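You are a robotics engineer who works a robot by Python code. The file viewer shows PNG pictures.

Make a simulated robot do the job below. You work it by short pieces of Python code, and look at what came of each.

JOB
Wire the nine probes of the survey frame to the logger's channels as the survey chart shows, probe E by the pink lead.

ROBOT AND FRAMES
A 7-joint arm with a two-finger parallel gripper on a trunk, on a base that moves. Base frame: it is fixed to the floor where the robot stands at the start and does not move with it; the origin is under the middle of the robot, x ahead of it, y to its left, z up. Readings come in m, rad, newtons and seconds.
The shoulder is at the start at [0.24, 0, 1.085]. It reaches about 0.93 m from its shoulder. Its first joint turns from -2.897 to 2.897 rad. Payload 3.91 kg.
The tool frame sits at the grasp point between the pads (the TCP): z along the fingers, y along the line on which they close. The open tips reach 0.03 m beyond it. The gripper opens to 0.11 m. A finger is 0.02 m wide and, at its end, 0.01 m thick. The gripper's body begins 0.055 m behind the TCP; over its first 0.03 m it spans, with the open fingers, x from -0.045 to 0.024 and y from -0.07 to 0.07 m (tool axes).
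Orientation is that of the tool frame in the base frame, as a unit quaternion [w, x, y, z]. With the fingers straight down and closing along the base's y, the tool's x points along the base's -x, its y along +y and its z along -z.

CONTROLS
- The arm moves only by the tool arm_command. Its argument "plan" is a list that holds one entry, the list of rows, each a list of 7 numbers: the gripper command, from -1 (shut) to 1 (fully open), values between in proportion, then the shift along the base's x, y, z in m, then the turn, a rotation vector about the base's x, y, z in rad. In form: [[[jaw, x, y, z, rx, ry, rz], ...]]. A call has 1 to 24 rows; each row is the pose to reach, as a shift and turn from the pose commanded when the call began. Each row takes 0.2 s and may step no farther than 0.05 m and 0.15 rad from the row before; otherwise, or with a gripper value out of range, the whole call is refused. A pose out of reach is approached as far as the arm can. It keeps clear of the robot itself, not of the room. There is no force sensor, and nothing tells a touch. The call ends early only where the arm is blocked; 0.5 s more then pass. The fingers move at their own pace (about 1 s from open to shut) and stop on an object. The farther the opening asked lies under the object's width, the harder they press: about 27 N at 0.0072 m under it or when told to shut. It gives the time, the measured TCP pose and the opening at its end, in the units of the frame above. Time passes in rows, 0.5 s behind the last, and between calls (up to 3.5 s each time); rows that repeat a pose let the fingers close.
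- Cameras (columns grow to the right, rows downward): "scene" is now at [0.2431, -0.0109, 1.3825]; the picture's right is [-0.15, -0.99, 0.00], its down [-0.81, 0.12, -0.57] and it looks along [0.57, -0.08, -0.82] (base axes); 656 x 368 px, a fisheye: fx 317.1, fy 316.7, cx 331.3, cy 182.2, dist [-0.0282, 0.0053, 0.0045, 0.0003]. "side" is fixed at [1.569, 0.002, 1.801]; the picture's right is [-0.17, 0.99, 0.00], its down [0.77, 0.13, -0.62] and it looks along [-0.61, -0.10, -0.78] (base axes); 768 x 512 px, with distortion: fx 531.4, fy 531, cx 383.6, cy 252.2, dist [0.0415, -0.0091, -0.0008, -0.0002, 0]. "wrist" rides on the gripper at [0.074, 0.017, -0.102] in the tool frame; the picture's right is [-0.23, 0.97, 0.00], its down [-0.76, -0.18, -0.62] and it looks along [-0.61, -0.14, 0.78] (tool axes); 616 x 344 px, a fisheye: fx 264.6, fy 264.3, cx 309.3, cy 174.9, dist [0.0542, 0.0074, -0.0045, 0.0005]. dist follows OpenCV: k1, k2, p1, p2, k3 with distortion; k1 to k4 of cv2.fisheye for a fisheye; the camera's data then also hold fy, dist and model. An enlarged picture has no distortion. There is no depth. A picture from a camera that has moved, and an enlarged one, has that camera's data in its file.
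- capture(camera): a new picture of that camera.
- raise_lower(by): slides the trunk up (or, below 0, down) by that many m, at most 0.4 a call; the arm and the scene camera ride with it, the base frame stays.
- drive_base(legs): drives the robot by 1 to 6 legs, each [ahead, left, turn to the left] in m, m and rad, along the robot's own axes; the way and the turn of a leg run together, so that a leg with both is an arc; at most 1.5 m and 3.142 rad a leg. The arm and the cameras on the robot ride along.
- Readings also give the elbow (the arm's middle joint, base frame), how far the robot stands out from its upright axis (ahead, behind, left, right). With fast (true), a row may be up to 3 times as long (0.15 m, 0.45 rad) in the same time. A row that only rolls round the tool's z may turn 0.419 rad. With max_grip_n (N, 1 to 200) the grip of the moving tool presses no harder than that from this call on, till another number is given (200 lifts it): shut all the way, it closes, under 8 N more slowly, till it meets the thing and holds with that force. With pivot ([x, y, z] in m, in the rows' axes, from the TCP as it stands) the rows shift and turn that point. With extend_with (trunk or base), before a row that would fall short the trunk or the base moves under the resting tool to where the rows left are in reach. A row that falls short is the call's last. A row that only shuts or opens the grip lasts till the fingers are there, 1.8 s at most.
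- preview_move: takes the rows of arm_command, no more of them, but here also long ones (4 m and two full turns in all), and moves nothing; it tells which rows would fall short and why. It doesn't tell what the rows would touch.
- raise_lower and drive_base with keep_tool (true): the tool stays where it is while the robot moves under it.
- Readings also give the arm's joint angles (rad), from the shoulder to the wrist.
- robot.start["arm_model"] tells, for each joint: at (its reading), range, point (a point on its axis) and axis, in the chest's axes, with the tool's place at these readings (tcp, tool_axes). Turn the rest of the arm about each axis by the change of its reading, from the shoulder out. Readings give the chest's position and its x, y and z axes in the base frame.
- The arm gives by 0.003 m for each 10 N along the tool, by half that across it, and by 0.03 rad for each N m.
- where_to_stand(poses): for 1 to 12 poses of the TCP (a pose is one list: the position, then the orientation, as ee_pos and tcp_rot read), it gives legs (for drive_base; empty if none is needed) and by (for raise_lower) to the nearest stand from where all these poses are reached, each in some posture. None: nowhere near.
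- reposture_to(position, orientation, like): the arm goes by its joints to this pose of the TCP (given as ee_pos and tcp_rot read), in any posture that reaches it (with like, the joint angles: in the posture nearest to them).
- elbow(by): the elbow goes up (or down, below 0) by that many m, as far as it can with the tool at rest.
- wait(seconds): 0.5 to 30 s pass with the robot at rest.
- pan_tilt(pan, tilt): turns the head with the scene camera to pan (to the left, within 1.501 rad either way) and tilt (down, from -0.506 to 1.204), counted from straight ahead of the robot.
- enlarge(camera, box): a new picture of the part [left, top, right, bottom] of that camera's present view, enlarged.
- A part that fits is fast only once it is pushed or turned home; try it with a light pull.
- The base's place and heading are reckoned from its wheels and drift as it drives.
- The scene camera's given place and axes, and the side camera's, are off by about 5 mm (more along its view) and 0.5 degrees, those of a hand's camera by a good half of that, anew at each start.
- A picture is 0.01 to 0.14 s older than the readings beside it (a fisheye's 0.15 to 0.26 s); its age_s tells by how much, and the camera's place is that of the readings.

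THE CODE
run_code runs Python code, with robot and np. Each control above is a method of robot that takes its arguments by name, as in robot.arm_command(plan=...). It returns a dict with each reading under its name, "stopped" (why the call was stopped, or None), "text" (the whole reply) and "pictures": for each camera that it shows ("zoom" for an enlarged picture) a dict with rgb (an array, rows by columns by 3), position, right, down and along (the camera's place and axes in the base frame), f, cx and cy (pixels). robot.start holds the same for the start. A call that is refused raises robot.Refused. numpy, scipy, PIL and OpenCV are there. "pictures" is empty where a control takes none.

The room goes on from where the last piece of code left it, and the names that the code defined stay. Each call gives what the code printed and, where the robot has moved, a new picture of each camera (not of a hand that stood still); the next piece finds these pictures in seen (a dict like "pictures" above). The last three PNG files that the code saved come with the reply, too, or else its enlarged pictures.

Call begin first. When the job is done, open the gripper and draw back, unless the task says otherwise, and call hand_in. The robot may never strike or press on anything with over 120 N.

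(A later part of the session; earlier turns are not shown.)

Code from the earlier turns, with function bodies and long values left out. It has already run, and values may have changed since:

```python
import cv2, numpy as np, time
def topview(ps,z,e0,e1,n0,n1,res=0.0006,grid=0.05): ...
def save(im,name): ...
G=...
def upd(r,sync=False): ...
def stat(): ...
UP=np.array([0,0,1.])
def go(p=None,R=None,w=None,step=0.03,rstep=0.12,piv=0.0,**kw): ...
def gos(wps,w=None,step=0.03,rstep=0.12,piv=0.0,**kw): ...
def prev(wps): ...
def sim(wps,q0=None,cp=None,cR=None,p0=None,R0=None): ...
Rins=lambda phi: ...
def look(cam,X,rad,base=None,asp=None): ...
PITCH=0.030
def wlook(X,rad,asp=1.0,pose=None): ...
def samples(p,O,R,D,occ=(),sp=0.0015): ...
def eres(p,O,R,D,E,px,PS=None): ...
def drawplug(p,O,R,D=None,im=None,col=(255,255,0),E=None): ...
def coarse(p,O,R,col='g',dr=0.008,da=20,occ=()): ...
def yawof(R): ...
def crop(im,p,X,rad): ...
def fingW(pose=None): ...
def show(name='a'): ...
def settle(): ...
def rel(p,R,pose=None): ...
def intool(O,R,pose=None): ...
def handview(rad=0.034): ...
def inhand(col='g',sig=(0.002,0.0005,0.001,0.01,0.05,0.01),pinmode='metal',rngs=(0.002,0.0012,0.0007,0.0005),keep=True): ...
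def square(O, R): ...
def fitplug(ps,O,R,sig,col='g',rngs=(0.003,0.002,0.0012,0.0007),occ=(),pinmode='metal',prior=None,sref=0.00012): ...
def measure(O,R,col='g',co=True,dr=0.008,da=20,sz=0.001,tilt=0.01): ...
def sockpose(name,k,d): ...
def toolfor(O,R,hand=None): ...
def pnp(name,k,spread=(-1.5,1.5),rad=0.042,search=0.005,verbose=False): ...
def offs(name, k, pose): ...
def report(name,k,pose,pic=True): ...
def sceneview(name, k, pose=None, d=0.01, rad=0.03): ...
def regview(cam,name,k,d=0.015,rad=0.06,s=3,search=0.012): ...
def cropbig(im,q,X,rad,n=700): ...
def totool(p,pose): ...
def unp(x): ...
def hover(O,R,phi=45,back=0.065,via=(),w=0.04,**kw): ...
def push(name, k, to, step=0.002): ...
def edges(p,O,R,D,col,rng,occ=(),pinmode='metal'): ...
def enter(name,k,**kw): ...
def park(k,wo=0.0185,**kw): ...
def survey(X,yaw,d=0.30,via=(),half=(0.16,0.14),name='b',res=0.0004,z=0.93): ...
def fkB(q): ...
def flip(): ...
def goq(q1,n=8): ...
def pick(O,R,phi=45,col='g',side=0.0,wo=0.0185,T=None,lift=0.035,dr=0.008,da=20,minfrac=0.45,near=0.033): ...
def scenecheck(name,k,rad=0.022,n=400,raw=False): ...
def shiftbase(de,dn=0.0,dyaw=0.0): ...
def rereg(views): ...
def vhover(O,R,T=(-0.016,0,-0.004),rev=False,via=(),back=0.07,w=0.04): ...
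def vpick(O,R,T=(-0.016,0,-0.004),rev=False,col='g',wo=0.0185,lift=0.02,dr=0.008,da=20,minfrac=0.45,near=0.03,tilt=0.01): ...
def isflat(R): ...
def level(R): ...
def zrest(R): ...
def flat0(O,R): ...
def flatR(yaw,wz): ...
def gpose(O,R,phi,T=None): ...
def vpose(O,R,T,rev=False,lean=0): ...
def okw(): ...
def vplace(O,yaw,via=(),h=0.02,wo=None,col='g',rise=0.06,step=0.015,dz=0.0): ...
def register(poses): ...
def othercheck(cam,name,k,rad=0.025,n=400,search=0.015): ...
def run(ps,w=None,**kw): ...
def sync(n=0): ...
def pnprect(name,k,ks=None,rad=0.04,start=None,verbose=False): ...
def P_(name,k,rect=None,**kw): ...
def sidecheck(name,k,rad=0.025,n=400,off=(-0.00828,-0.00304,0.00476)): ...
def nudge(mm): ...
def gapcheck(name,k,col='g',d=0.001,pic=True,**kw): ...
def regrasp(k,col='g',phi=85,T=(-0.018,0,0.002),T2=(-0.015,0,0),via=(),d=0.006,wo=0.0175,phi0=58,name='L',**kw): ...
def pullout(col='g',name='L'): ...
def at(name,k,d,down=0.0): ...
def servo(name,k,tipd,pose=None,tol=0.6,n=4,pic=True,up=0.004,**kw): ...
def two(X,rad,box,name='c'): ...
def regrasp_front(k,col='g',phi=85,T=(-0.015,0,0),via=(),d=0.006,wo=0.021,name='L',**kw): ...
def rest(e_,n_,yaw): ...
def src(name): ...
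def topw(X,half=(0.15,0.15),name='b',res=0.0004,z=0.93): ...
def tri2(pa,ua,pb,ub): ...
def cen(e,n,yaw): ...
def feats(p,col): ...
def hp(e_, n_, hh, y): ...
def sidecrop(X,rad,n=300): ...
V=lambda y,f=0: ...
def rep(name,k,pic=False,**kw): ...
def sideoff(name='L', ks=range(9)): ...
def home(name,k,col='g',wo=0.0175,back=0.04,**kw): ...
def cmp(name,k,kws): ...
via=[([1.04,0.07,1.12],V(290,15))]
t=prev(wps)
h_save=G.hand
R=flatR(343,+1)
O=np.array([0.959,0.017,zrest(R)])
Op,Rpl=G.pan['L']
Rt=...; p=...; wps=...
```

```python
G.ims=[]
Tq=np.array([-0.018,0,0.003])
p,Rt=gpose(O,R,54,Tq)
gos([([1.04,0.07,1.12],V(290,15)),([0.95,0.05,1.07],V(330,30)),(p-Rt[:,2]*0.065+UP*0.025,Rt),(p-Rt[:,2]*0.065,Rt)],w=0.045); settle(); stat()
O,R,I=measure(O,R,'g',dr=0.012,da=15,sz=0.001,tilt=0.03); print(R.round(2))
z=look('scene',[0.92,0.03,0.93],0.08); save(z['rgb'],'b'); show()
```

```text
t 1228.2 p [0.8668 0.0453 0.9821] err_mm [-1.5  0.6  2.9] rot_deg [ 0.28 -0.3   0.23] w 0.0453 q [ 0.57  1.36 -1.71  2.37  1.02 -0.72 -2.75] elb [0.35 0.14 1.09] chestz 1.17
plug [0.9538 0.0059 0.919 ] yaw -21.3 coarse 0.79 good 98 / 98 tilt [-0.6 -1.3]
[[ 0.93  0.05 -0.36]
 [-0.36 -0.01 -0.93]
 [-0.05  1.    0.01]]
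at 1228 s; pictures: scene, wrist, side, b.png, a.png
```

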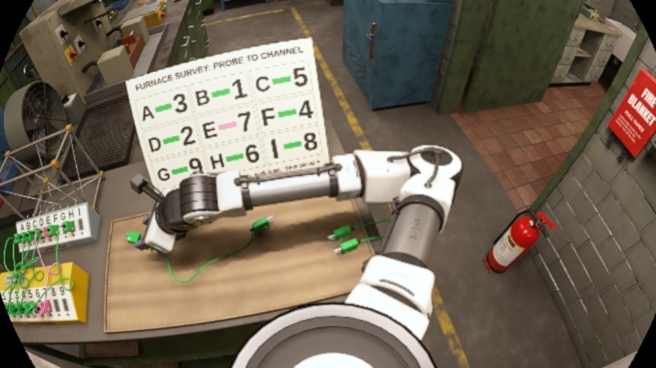

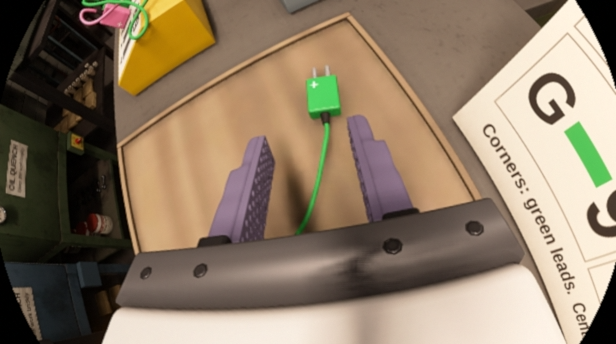

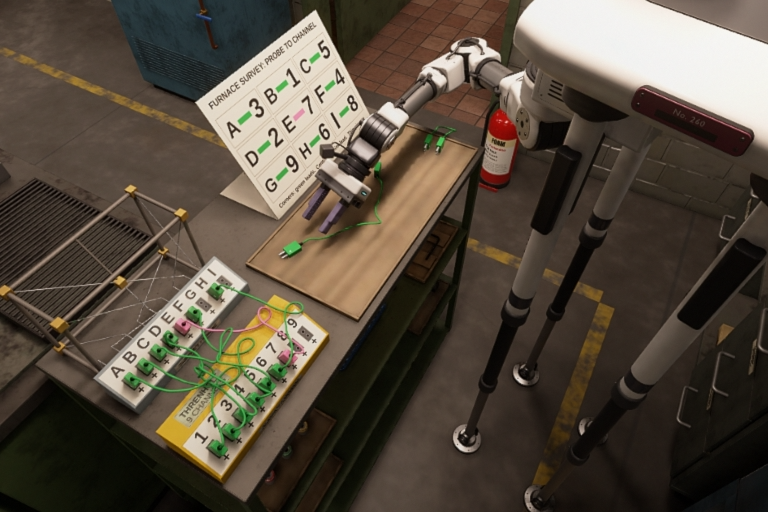

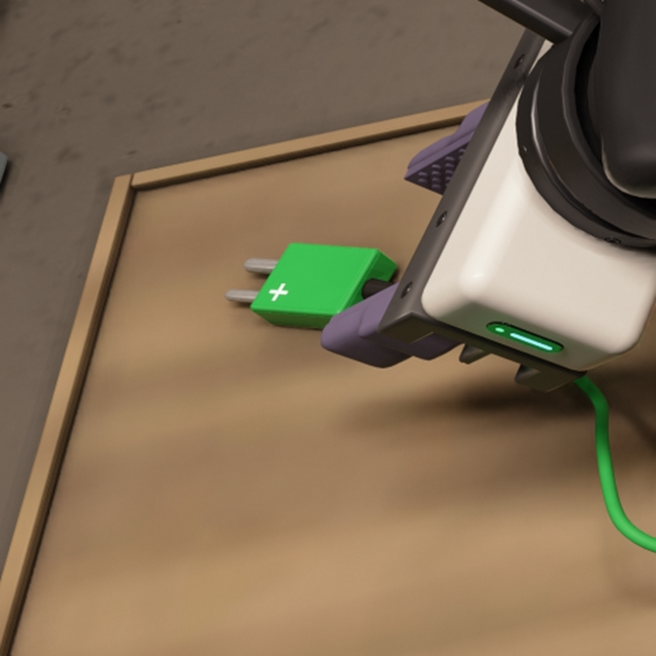

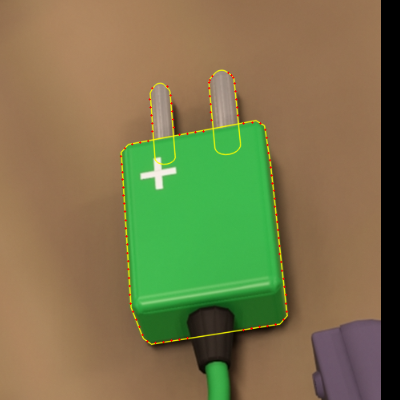

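```python
G.ims=[]
src('inhand'); src('square')
O,R=pick(O,R,54,'g',wo=0.031,T=Tq,lift=0.025); stat(); G.ims=G.ims[-2:]
h0=G.hand
inhand('g',sig=(0.002,0.001,0.00015,0.005,0.005,0.05))
z=look('scene',G.p+G.R@G.hand[0],0.04); save(drawplug(z,G.mp+G.mR@G.hand[0],G.mR@G.hand[1]),'b'); show()
```

```text
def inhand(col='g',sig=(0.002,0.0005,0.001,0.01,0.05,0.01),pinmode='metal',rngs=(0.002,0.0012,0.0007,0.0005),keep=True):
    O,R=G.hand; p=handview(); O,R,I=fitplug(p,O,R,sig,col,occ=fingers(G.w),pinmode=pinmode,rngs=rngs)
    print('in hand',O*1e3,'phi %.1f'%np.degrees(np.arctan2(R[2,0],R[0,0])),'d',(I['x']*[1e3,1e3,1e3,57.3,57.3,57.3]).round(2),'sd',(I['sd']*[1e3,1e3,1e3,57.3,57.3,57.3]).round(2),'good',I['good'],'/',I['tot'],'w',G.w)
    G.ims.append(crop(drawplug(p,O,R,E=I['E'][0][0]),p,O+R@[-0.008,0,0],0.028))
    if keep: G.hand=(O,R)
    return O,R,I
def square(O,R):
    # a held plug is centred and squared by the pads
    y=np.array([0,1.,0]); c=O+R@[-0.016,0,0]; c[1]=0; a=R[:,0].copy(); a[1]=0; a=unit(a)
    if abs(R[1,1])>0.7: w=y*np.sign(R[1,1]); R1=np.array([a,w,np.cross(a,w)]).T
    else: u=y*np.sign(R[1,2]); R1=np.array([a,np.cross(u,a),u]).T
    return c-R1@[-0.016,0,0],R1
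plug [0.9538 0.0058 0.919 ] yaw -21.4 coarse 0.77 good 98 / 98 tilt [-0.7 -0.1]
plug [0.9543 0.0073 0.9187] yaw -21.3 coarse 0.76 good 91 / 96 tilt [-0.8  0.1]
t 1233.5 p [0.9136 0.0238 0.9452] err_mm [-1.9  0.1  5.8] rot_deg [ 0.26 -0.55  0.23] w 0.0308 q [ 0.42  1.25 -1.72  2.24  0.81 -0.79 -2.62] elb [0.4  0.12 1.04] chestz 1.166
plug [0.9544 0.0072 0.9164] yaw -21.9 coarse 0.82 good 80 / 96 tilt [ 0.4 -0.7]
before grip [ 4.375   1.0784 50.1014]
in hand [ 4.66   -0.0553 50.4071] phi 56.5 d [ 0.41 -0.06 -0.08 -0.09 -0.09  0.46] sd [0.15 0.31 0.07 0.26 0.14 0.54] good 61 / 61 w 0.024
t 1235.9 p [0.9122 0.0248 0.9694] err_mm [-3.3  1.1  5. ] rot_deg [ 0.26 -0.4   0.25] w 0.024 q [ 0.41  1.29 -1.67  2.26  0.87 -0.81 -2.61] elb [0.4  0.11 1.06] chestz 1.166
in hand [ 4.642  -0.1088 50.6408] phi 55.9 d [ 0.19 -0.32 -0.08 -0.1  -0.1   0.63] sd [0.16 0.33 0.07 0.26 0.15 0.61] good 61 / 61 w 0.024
at 1236 s; pictures: scene, wrist, side, b.png, a.png
```

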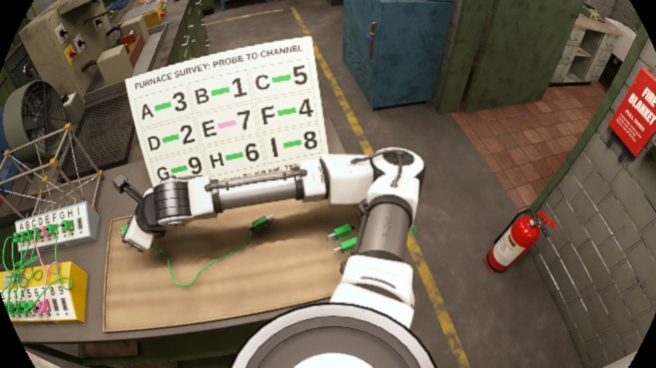

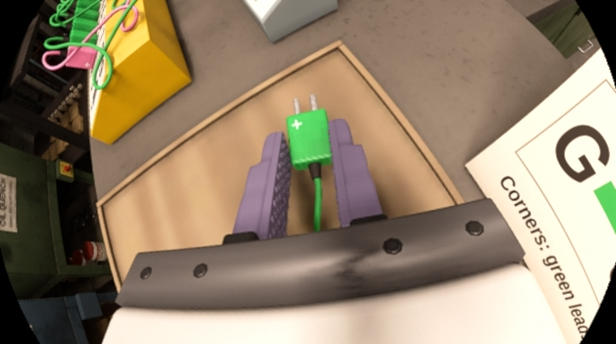

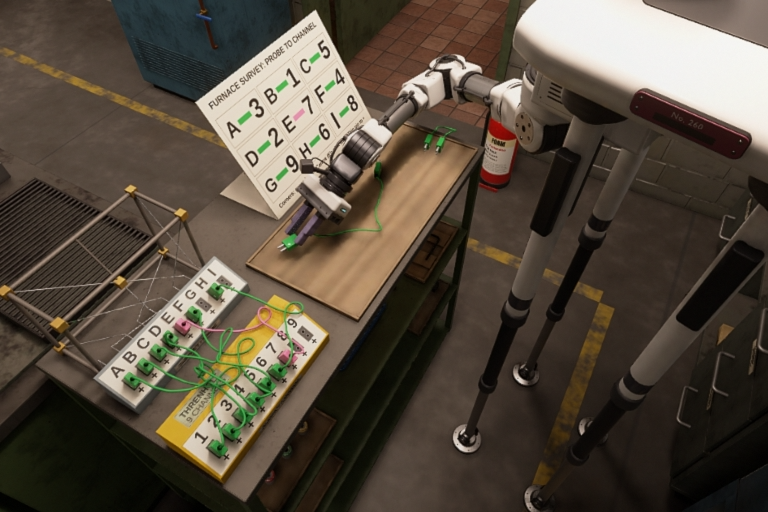

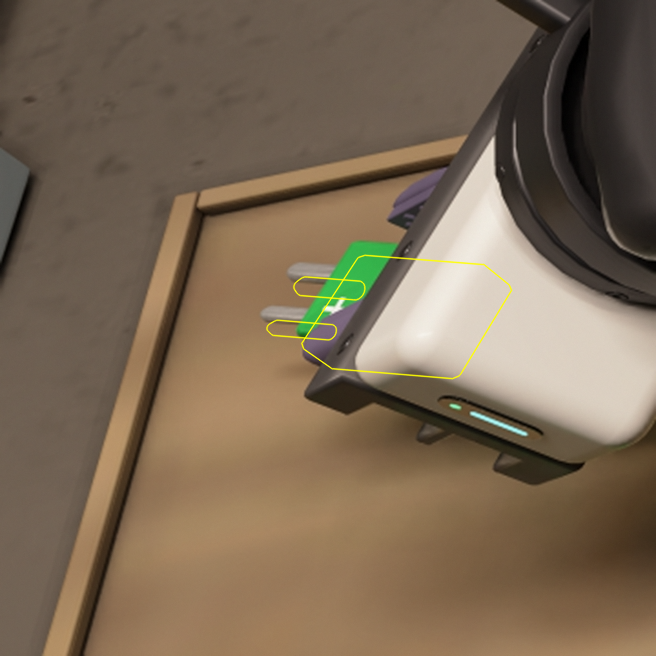

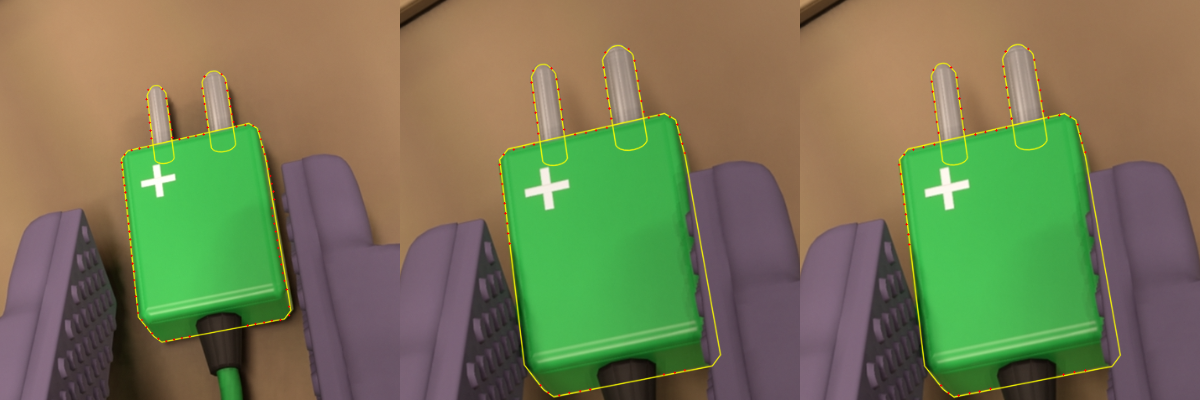

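```python
G.ims=[]
r=robot.pan_tilt(pan=0.45,tilt=0.85); upd(r)
wps=[([0.975,0.045,1.01],V(340,35)),([1.04,0.11,1.06],V(345,5)),([1.095,0.19,1.09],V(350,-18)),at('L',8,0.075),at('L',8,0.05)]
sim(wps); t=prev(wps+[at('L',8,0.004)]); print(t); assert t.startswith('every')
gos(wps[:2],step=0.01); sidecrop([0.80,0.10,0.93],0.2,400)
gos(wps[2:],step=0.01); settle(); stat(); sidecrop([0.88,0.14,0.93],0.2,400)
rep('L',8,True,rect=[7,8]); rep('L',8,spread=(0,))
z=look('scene',[1.15,0.18,1.0],0.1); save(z['rgb'],'b'); z=look('side',[1.2,0.2,1.0],0.13); save(z['rgb'],'c'); show()
```

```text
[0.975 0.045 1.01 ] q [ 0.06  1.52 -1.51  2.1   1.22 -1.14 -2.54] err 0.0 elb [0.51 0.05 1.15] wr [0.86 0.09 1.18]
[1.04 0.11 1.06] q [-0.4   1.73 -1.47  1.69  1.7  -1.58 -2.62] err 0.0 elb [0.67 0.05 1.23] wr [1.02 0.11 1.26]
[1.095 0.19  1.09 ] q [-0.82  1.81 -1.57  1.26  1.94 -1.92 -2.69] err 0.0 elb [0.8  0.12 1.25] wr [1.16 0.18 1.28]
[1.135 0.23  1.057] q [-1.34  1.95 -2.26  0.97  2.   -2.01 -2.77] err 0.0 elb [0.9  0.26 1.28] wr [1.25 0.31 1.2 ]
[1.135 0.217 1.036] q [-1.31  1.9  -2.22  0.96  1.94 -1.99 -2.77] err 0.0 elb [0.9  0.25 1.26] wr [1.25 0.3  1.18]
every row is in reach
t 1246.9 p [1.1315 0.2153 1.04  ] err_mm [-3.6 -2.1  4.2] rot_deg [ 0.15 -0.4  -0.16] w 0.024 q [-1.3   1.92 -2.21  0.99  1.94 -1.99 -2.75] elb [0.9  0.25 1.27] chestz 1.168
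tip [ 4.32  2.61 38.38] ang [ 0.   0.  -0.4] holes 39 rms 0.03 sd [0.1  0.2  0.38]
pnp: only 0 holes
pnp: only 0 holes
no pose no holes
at 1247 s; pictures: scene, wrist, side, b.png, c.png, a.png
```

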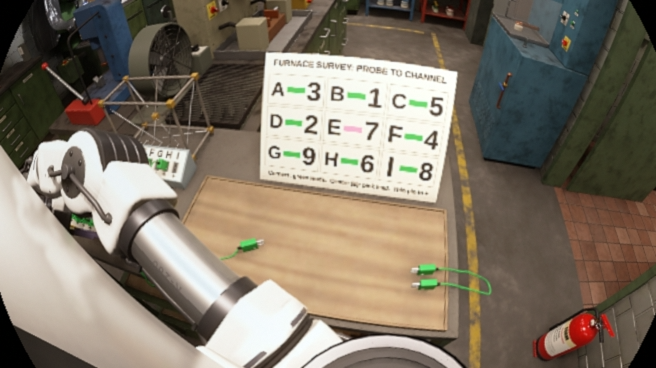

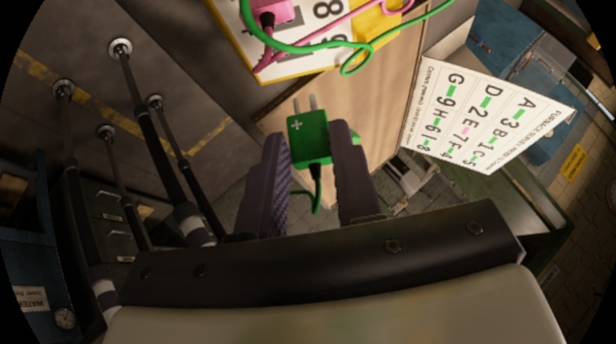

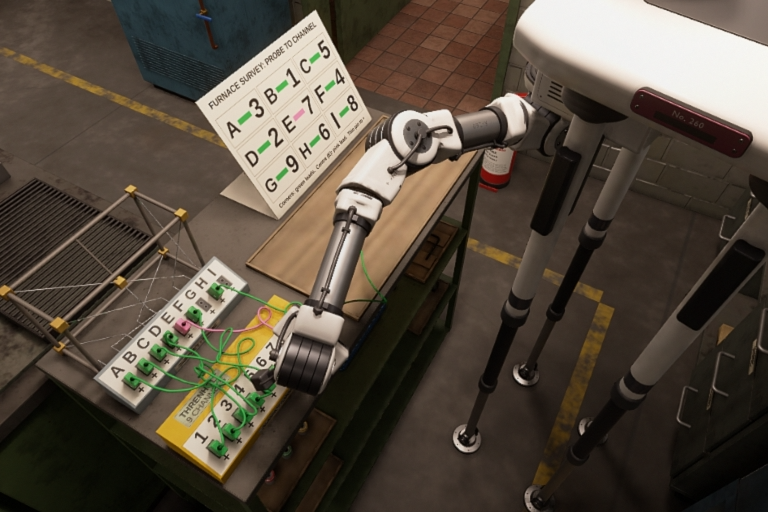

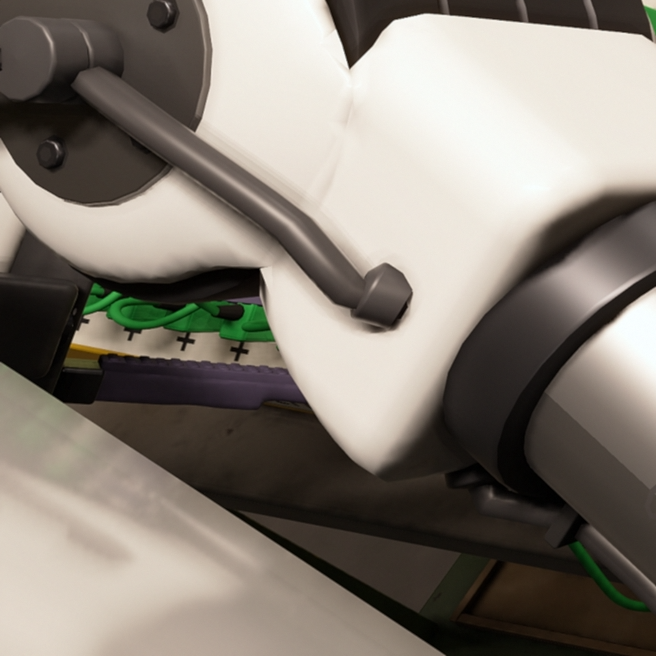

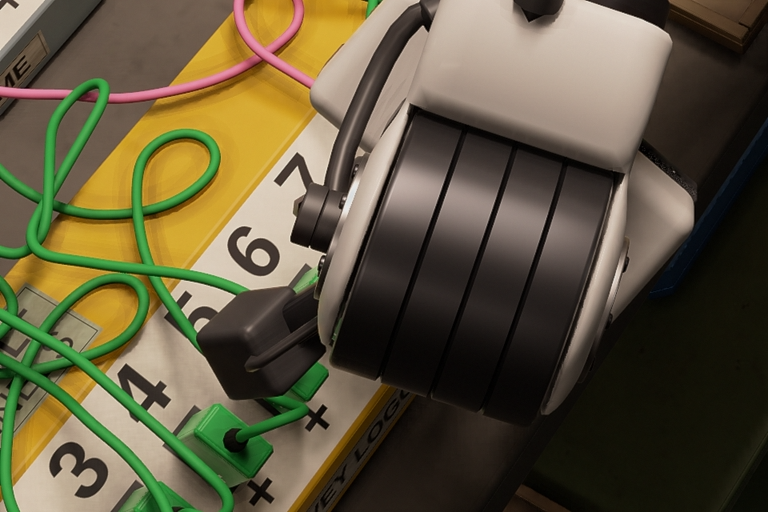

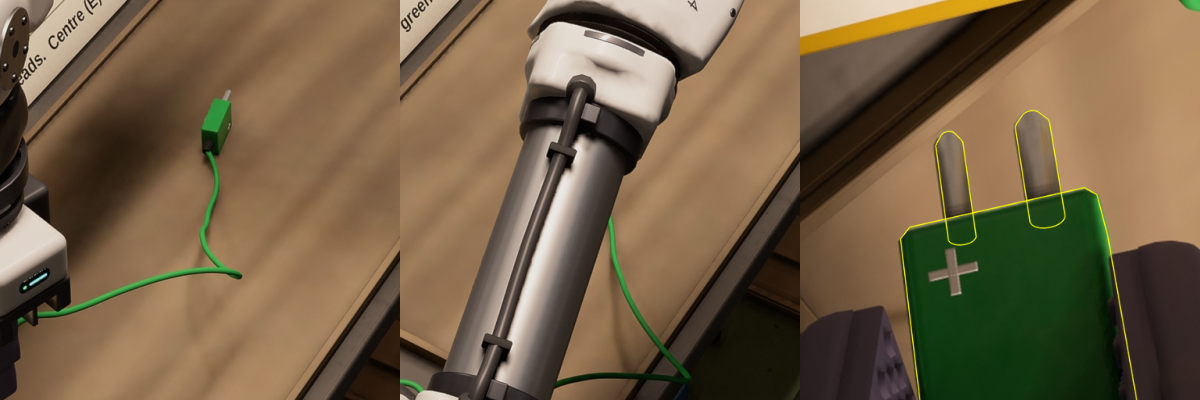

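```python
G.ims=[]
nudge(-1.3)
rep('L',8,rect=[7,8]); 
gos([rel(*at('L',8,0.030,0.004),G.pose)],step=0.006); settle(); stat()
for kw in (dict(rect=[8]),dict(rect=[7,8]),dict(spread=(0,))): rep('L',8,**kw)
rep('L',8,True,rect=[7,8])
p=wlook(sockpose('L',8,0.005)[0],0.045); save(p['rgb'],'b'); z=look('side',[1.2,0.2,1.0],0.13); save(z['rgb'],'c'); show()
```

```text
tip [ 3.23  2.76 39.14] ang [ 0.   0.  -0.4] holes 39 rms 0.03 sd [0.1  0.2  0.38]
t 1248.7 p [1.1374 0.2101 1.0168] err_mm [-0.9 -1.1  5.4] rot_deg [ 0.09 -0.56 -0.49] w 0.024 q [-1.31  1.86 -2.22  0.94  1.91 -1.97 -2.77] elb [0.91 0.25 1.25] chestz 1.168
no pose no holes
tip [-1.79 -4.43 15.44] ang [ 0.1  0.1 -0.4] holes 22 rms 0.02 sd [0.35 0.18 1.3 ]
pnp: only 0 holes
pnp: only 0 holes
no pose no holes
tip [-2.   -4.43 15.62] ang [ 0.1  0.1 -0.4] holes 22 rms 0.03 sd [0.35 0.18 1.29]
at 1249 s; pictures: scene, wrist, side, b.png, c.png, a.png
```

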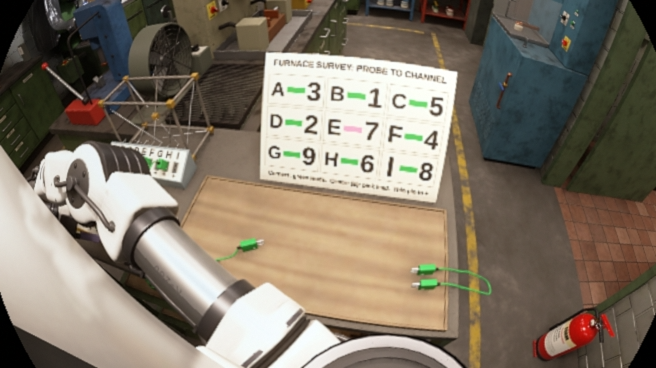

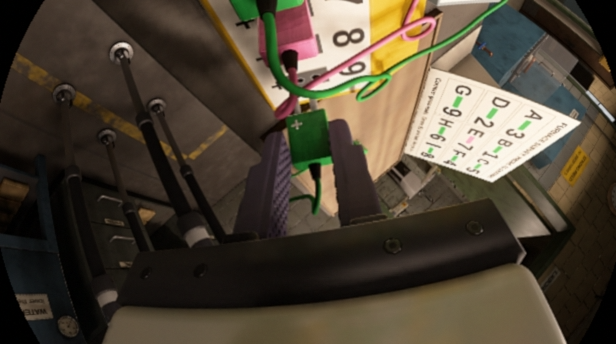

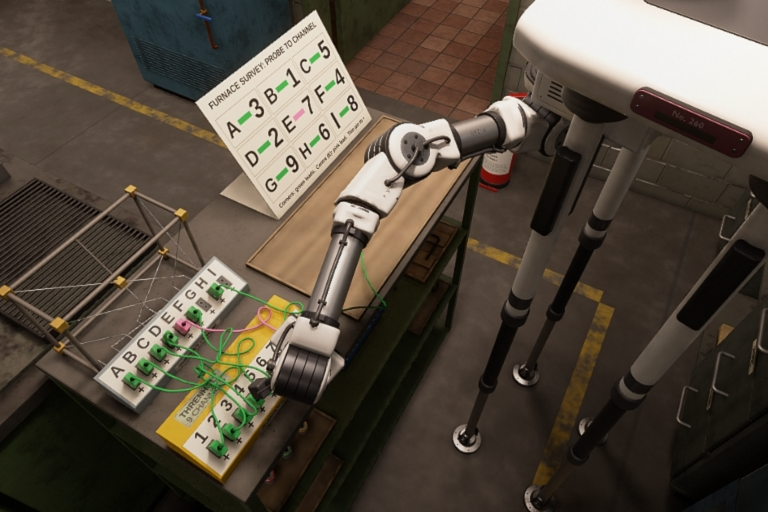

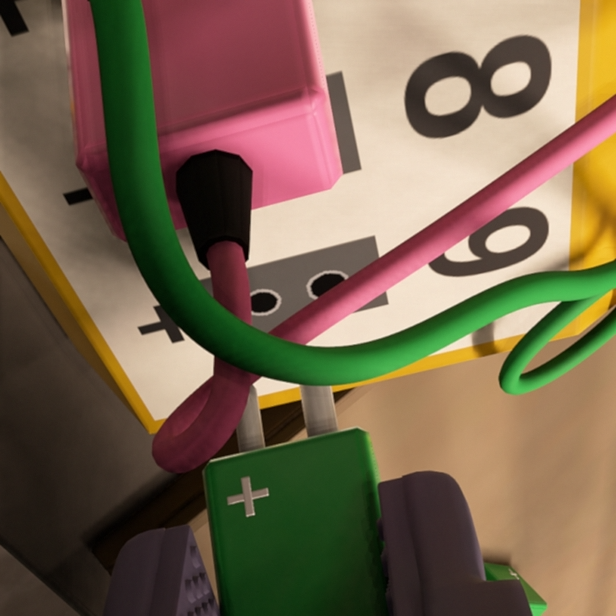

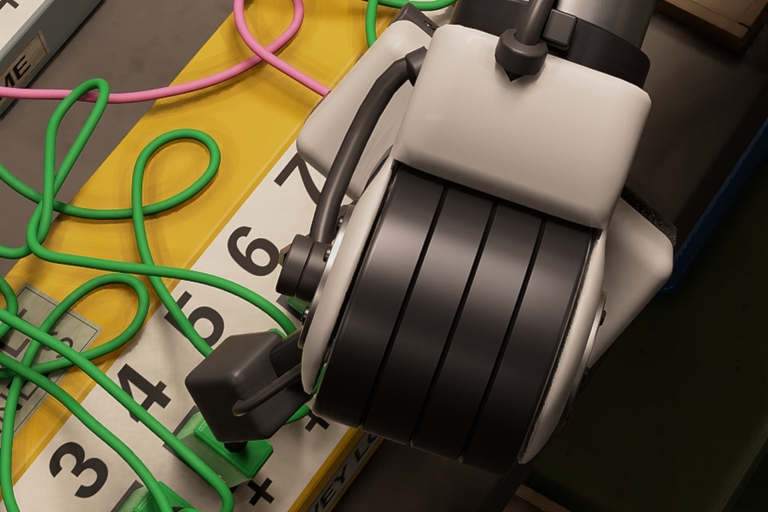

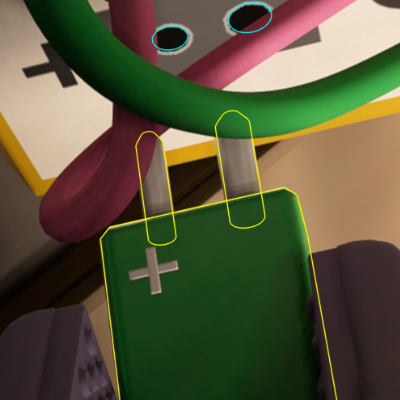

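```python
G.ims=[]
Rp=G.pan['L'][1]
def mtip(name='L',k=8): return offs(name,k,(G.mp,G.mR))[0]
G.moff=np.array([-2.3,-4.4,16.0])-mtip(); print('offset',G.moff)
def mgo(tgt,n=4,tol=0.35,name='L',k=8):
    Rp=G.pan[name][1]
    for i in range(n):
        d=np.array(tgt)-(mtip(name,k)+G.moff)
        if np.hypot(d[0],d[1])<tol and abs(d[2])<0.8: break
        go(G.p+Rp@d*1e-3*(0.9 if i==0 else 0.7),step=0.003); settle(); print('arm tip',(mtip(name,k)+G.moff).round(2))
def mpose(name='L'): return G.mp+G.pan[name][1]@G.moff*1e-3,G.mR
mgo((0,0,8)); 
p=wlook(sockpose('L',8,0.0)[0],0.03,pose=mpose()); G.ims.append(cv2.resize(p['rgb'],(400,400))); report('L',8,mpose())
mgo((0,0,3.5))
p=wlook(sockpose('L',8,0.0)[0],0.03,pose=mpose()); G.ims.append(cv2.resize(p['rgb'],(400,400))); report('L',8,mpose()); rep('L',8,rect=[7,8]); stat(); show()
```

```text
offset [ 1.4051 -1.0088  0.4477]
arm tip [-0.72 -1.4   9.04]
arm tip [-0.28 -0.3   9.58]
arm tip [ 0.34 -0.85  7.94]
arm tip [ 0.24 -0.88  7.96]
tip [ 0.24 -0.88  7.96] ang [-0.   0.2 -0.2] holes 22 rms 0.03 sd [0.35 0.18 1.29]
arm tip [-0.05  1.79  3.18]
arm tip [-0.05  1.84  3.27]
arm tip [ 0.75 -1.2   4.45]
arm tip [-1.74 -1.42  1.69]
tip [-1.74 -1.42  1.69] ang [-0.   0.2 -0.2] holes 22 rms 0.03 sd [0.35 0.18 1.29]
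no pose no holes
t 1256.9 p [1.1368 0.2005 1.0058] err_mm [0.5 0.1 3.5] rot_deg [ 0.01 -0.43 -0.37] w 0.024 q [-1.3   1.86 -2.24  0.94  1.92 -1.95 -2.78] elb [0.9  0.25 1.25] chestz 1.166
at 1257 s; pictures: scene, wrist, side, a.png
```

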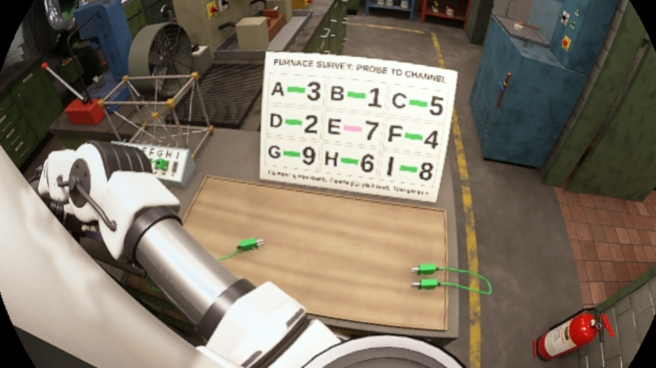

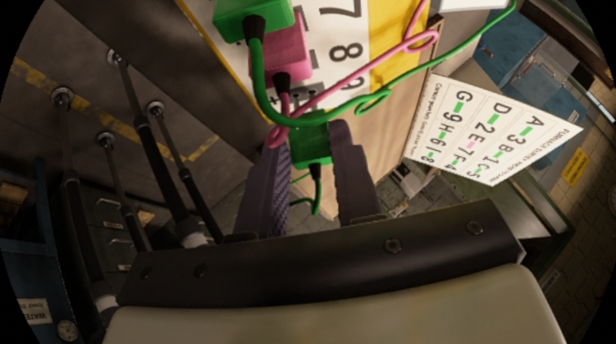

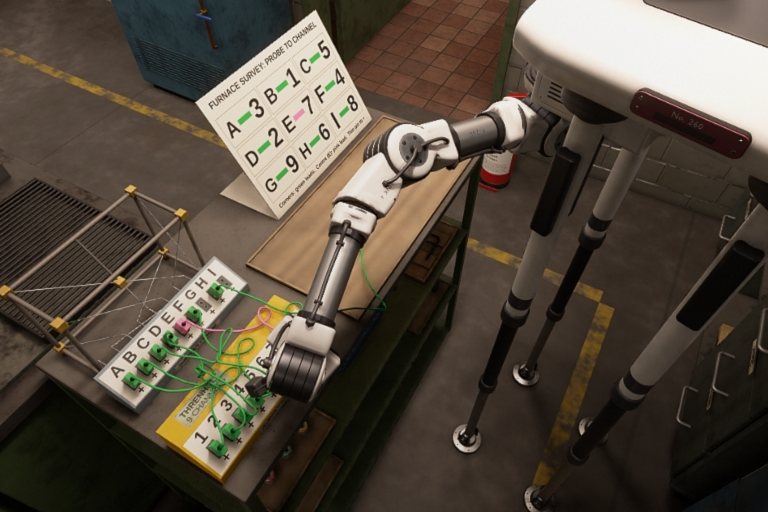

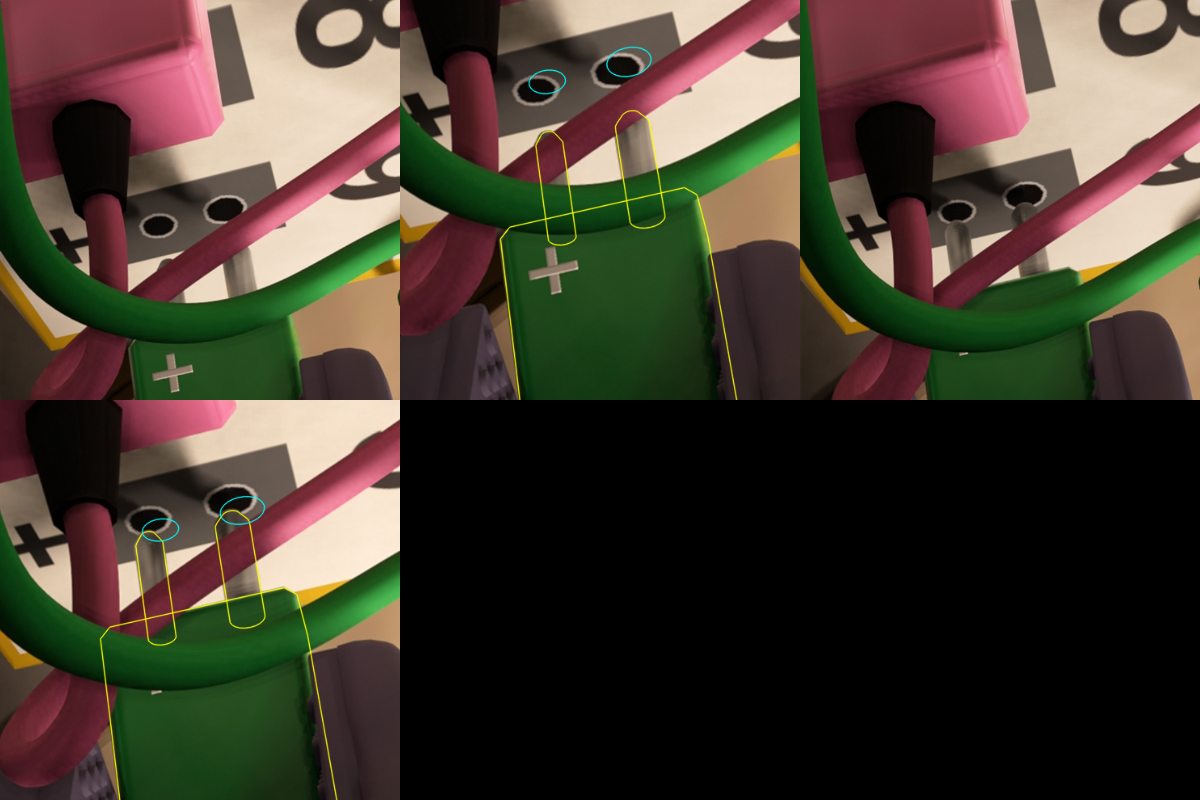

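```python
G.ims=[]
N=Rp[:,2]; G.ins=G.p-N*0.0026
def tipview(rad=0.022,n=400):
    O,R=G.hand; ps=(G.p,G.R); p=wlook(G.p+G.R@(O+R@[0.010,0,0]),rad,pose=ps); G.ims.append(cv2.resize(drawplug(p,G.p+G.R@O,G.R@R),(n,n),interpolation=cv2.INTER_AREA))
for d in (0.0,0.002,0.004):
    go(G.ins-N*d,step=0.002); settle(); tipview(); print(d,(mtip()+G.moff).round(2))
show()
```

```text
0.0 [-0.55 -1.27 -0.25]
0.002 [-1.47 -0.6  -0.52]
0.004 [-1.06 -0.81 -3.02]
at 1260 s; pictures: scene, wrist, side, a.png
```

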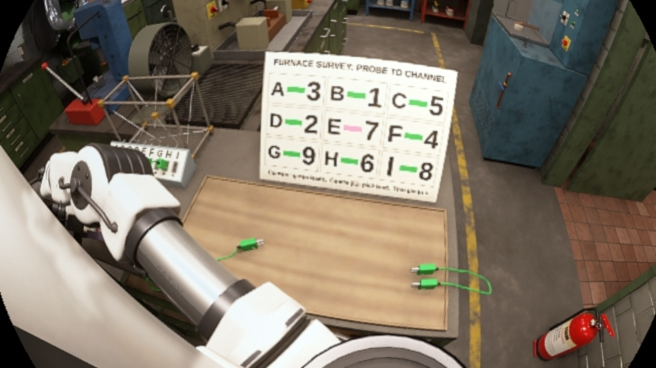

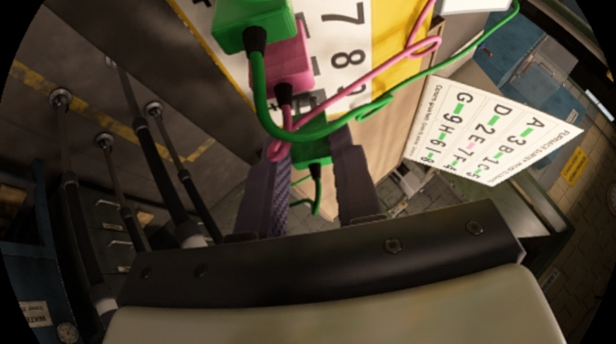

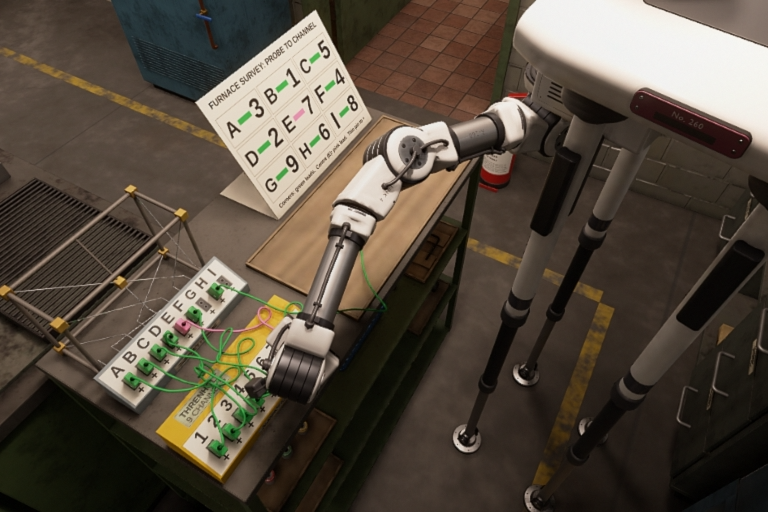

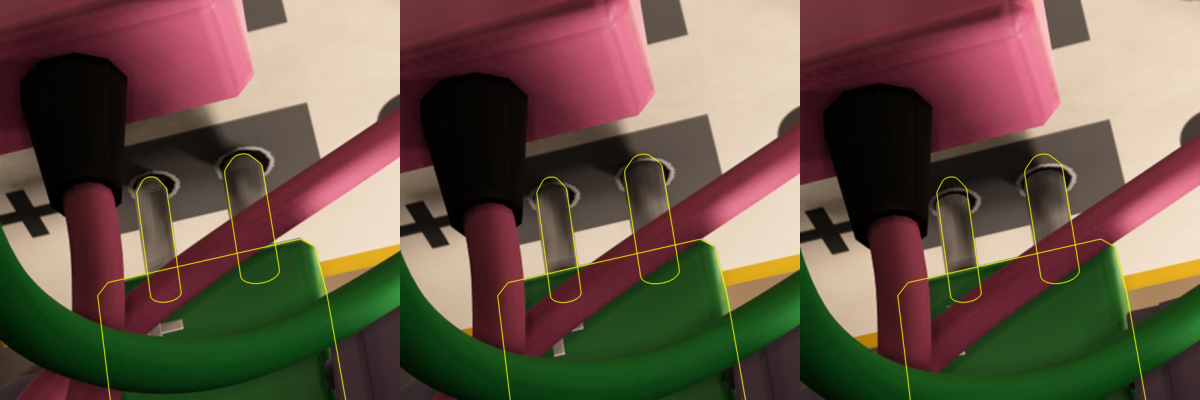

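```python
import inspect
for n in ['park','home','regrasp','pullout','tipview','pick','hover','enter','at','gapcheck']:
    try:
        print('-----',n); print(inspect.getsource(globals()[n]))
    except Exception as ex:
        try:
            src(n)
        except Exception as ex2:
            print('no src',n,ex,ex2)
stat()
```

```text
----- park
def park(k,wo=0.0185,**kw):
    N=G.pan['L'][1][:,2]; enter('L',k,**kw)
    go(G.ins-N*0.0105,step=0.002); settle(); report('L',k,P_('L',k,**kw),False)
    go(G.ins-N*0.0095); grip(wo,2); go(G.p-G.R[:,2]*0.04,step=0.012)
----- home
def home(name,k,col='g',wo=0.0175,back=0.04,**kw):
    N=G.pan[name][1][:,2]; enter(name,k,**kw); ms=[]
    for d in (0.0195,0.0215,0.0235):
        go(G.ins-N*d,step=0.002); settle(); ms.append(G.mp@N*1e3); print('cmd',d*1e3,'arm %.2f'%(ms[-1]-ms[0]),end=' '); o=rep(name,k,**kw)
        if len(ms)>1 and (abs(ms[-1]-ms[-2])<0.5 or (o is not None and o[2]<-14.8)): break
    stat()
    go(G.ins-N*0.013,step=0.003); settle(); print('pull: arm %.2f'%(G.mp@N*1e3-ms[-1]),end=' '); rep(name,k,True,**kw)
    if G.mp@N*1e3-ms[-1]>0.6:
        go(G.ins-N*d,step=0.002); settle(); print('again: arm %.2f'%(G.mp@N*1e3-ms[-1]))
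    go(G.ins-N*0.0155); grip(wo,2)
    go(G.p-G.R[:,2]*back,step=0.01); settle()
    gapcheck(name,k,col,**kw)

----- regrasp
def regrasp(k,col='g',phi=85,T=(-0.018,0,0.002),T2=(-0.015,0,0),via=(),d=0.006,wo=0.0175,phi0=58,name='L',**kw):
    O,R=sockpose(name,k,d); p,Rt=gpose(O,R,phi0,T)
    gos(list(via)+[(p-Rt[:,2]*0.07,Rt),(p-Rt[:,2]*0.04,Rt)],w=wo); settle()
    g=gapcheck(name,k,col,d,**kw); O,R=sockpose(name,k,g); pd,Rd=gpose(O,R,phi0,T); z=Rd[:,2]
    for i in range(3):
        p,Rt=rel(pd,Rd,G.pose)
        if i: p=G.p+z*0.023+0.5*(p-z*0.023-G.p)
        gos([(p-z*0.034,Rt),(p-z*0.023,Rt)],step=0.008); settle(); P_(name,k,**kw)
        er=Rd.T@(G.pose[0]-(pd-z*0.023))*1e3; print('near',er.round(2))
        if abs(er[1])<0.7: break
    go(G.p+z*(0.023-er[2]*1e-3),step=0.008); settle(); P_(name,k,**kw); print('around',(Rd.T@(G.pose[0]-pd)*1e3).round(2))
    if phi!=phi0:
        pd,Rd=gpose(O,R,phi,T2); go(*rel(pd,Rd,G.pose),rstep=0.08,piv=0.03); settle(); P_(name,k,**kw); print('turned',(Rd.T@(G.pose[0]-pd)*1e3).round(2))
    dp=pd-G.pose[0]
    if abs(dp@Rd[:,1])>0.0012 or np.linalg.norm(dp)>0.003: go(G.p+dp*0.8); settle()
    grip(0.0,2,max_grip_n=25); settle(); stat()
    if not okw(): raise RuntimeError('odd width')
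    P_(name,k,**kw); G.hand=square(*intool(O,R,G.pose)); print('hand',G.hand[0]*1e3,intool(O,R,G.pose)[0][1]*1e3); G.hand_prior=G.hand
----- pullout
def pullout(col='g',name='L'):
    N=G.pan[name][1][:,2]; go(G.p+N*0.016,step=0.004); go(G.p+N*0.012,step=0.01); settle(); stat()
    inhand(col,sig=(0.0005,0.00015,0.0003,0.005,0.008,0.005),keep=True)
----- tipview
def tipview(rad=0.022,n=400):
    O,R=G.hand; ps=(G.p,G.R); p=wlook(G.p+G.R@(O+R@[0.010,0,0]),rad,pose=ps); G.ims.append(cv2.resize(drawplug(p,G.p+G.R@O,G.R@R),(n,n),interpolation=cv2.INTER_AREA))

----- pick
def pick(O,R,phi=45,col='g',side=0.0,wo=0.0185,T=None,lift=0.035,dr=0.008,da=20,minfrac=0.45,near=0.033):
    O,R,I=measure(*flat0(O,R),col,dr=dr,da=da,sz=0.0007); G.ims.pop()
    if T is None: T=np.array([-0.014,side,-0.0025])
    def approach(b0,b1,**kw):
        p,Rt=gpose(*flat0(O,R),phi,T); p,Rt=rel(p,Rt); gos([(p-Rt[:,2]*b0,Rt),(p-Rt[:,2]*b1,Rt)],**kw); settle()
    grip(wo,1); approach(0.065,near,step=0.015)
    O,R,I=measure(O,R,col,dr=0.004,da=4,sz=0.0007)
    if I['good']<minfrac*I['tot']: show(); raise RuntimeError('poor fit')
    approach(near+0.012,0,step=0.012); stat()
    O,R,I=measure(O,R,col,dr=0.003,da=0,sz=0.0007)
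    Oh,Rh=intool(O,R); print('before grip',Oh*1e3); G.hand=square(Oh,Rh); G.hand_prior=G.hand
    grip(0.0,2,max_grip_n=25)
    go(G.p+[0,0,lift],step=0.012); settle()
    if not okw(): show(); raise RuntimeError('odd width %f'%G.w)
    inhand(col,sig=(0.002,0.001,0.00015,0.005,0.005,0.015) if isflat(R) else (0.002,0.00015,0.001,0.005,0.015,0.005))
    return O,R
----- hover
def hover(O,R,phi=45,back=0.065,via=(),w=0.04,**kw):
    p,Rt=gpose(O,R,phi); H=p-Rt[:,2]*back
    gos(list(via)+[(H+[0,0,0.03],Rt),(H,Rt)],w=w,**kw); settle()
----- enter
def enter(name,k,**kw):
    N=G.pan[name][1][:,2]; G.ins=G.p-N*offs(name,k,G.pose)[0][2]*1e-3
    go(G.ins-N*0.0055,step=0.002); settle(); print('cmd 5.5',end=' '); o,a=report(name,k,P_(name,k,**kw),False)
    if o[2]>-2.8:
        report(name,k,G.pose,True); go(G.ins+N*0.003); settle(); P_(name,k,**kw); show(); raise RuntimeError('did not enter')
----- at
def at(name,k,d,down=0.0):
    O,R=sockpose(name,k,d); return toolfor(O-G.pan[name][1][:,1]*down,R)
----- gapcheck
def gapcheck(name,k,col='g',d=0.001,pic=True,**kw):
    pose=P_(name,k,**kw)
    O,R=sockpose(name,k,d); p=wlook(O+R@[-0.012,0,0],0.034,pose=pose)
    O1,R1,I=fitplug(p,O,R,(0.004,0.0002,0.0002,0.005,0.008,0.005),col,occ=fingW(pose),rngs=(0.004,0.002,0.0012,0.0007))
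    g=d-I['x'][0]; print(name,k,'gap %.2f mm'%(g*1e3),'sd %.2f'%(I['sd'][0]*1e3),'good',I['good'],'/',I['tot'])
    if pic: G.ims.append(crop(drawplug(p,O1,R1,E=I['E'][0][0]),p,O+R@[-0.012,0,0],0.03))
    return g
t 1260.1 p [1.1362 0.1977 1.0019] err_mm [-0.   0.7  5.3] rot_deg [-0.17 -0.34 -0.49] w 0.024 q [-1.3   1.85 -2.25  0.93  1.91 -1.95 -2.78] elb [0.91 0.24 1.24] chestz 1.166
at 1260 s; pictures: none, as the robot has not moved
```

```python
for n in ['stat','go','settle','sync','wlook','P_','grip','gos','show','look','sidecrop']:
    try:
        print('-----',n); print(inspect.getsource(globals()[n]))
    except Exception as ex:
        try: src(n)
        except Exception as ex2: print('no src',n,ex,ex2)
print(G.pan['L']); N=G.pan['L'][1][:,2]
print(G.ins,G.p,G.mp,(G.ins-G.p)@N, G.hand)
G.ims=[]
tipview(); show()
```

```text
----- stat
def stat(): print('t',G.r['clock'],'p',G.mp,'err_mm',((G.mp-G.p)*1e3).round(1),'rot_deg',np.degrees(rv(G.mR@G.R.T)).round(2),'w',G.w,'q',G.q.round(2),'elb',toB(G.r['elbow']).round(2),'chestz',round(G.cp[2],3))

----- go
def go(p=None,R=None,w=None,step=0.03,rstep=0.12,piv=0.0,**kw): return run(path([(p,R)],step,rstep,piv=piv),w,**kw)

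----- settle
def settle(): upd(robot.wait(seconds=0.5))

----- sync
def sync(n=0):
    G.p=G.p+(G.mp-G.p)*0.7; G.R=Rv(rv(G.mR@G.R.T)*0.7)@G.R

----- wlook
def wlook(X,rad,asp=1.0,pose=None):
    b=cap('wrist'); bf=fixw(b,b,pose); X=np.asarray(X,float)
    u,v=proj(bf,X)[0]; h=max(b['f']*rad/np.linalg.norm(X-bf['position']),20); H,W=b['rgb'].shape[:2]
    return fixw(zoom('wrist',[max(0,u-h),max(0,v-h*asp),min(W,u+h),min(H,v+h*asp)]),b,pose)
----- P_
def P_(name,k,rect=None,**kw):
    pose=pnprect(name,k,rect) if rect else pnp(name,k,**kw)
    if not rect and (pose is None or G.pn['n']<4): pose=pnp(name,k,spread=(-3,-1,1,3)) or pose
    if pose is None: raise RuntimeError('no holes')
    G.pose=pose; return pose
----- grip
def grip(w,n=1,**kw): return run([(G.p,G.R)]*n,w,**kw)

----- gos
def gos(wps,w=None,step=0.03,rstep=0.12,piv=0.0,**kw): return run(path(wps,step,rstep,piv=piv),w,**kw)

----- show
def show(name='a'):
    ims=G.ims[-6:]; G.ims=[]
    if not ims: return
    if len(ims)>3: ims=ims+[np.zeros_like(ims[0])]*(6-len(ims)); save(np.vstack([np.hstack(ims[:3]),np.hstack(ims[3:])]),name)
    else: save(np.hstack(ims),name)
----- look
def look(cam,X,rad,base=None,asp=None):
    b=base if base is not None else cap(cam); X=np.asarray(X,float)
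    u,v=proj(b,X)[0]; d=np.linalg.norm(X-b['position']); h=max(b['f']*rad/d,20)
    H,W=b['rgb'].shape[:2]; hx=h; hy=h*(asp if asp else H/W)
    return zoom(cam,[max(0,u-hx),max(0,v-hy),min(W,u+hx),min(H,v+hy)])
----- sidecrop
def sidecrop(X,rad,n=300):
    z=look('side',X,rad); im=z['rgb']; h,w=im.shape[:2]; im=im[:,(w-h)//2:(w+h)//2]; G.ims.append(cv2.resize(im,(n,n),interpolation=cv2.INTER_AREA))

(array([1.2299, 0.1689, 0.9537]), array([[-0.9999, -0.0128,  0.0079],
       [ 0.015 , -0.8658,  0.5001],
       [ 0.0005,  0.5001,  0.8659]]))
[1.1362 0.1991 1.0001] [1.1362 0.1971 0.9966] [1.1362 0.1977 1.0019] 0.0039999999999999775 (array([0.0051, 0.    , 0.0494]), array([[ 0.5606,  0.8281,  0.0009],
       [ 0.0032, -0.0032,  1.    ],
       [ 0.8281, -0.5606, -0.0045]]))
at 1260 s; pictures: a.png
```

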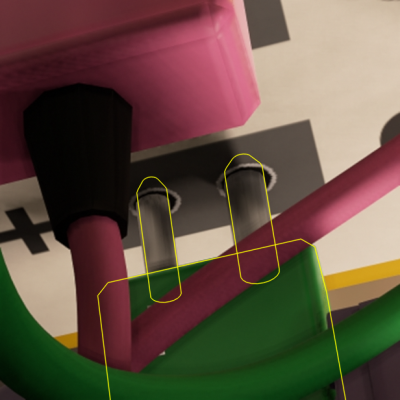

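```python
N=G.pan['L'][1][:,2]
m0=G.mp.copy()
for d in (0.0025,0.004,0.006):
    go(G.ins-N*d,step=0.002); settle(); print(d,((G.mp-m0)*1e3).round(2),'along N %.2f'%((G.mp-m0)@N*1e3)); stat(); tipview()
show()
```

```text
0.0025 [-2.24  0.89  3.3 ] along N 3.28
t 1261.2 p [1.134  0.1986 1.0052] err_mm [-2.3  0.8  7.3] rot_deg [ 0.24 -0.68 -0.48] w 0.024 q [-1.3   1.86 -2.24  0.94  1.91 -1.94 -2.78] elb [0.91 0.24 1.25] chestz 1.166
0.004 [-1.08  0.03 -1.5 ] along N -1.29
t 1262.2 p [1.1351 0.1978 1.0004] err_mm [-1.1  0.7  3.8] rot_deg [-0.1  -0.44 -0.34] w 0.024 q [-1.3   1.85 -2.24  0.94  1.91 -1.94 -2.78] elb [0.9  0.24 1.24] chestz 1.166
0.006 [-2.16 -0.79 -1.2 ] along N -1.45
t 1263.1 p [1.134  0.1969 1.0007] err_mm [-2.2  0.9  5.8] rot_deg [ 0.01 -0.43 -0.37] w 0.024 q [-1.3   1.85 -2.24  0.94  1.91 -1.94 -2.78] elb [0.9  0.24 1.24] chestz 1.166
at 1263 s; pictures: scene, wrist, side, a.png
```

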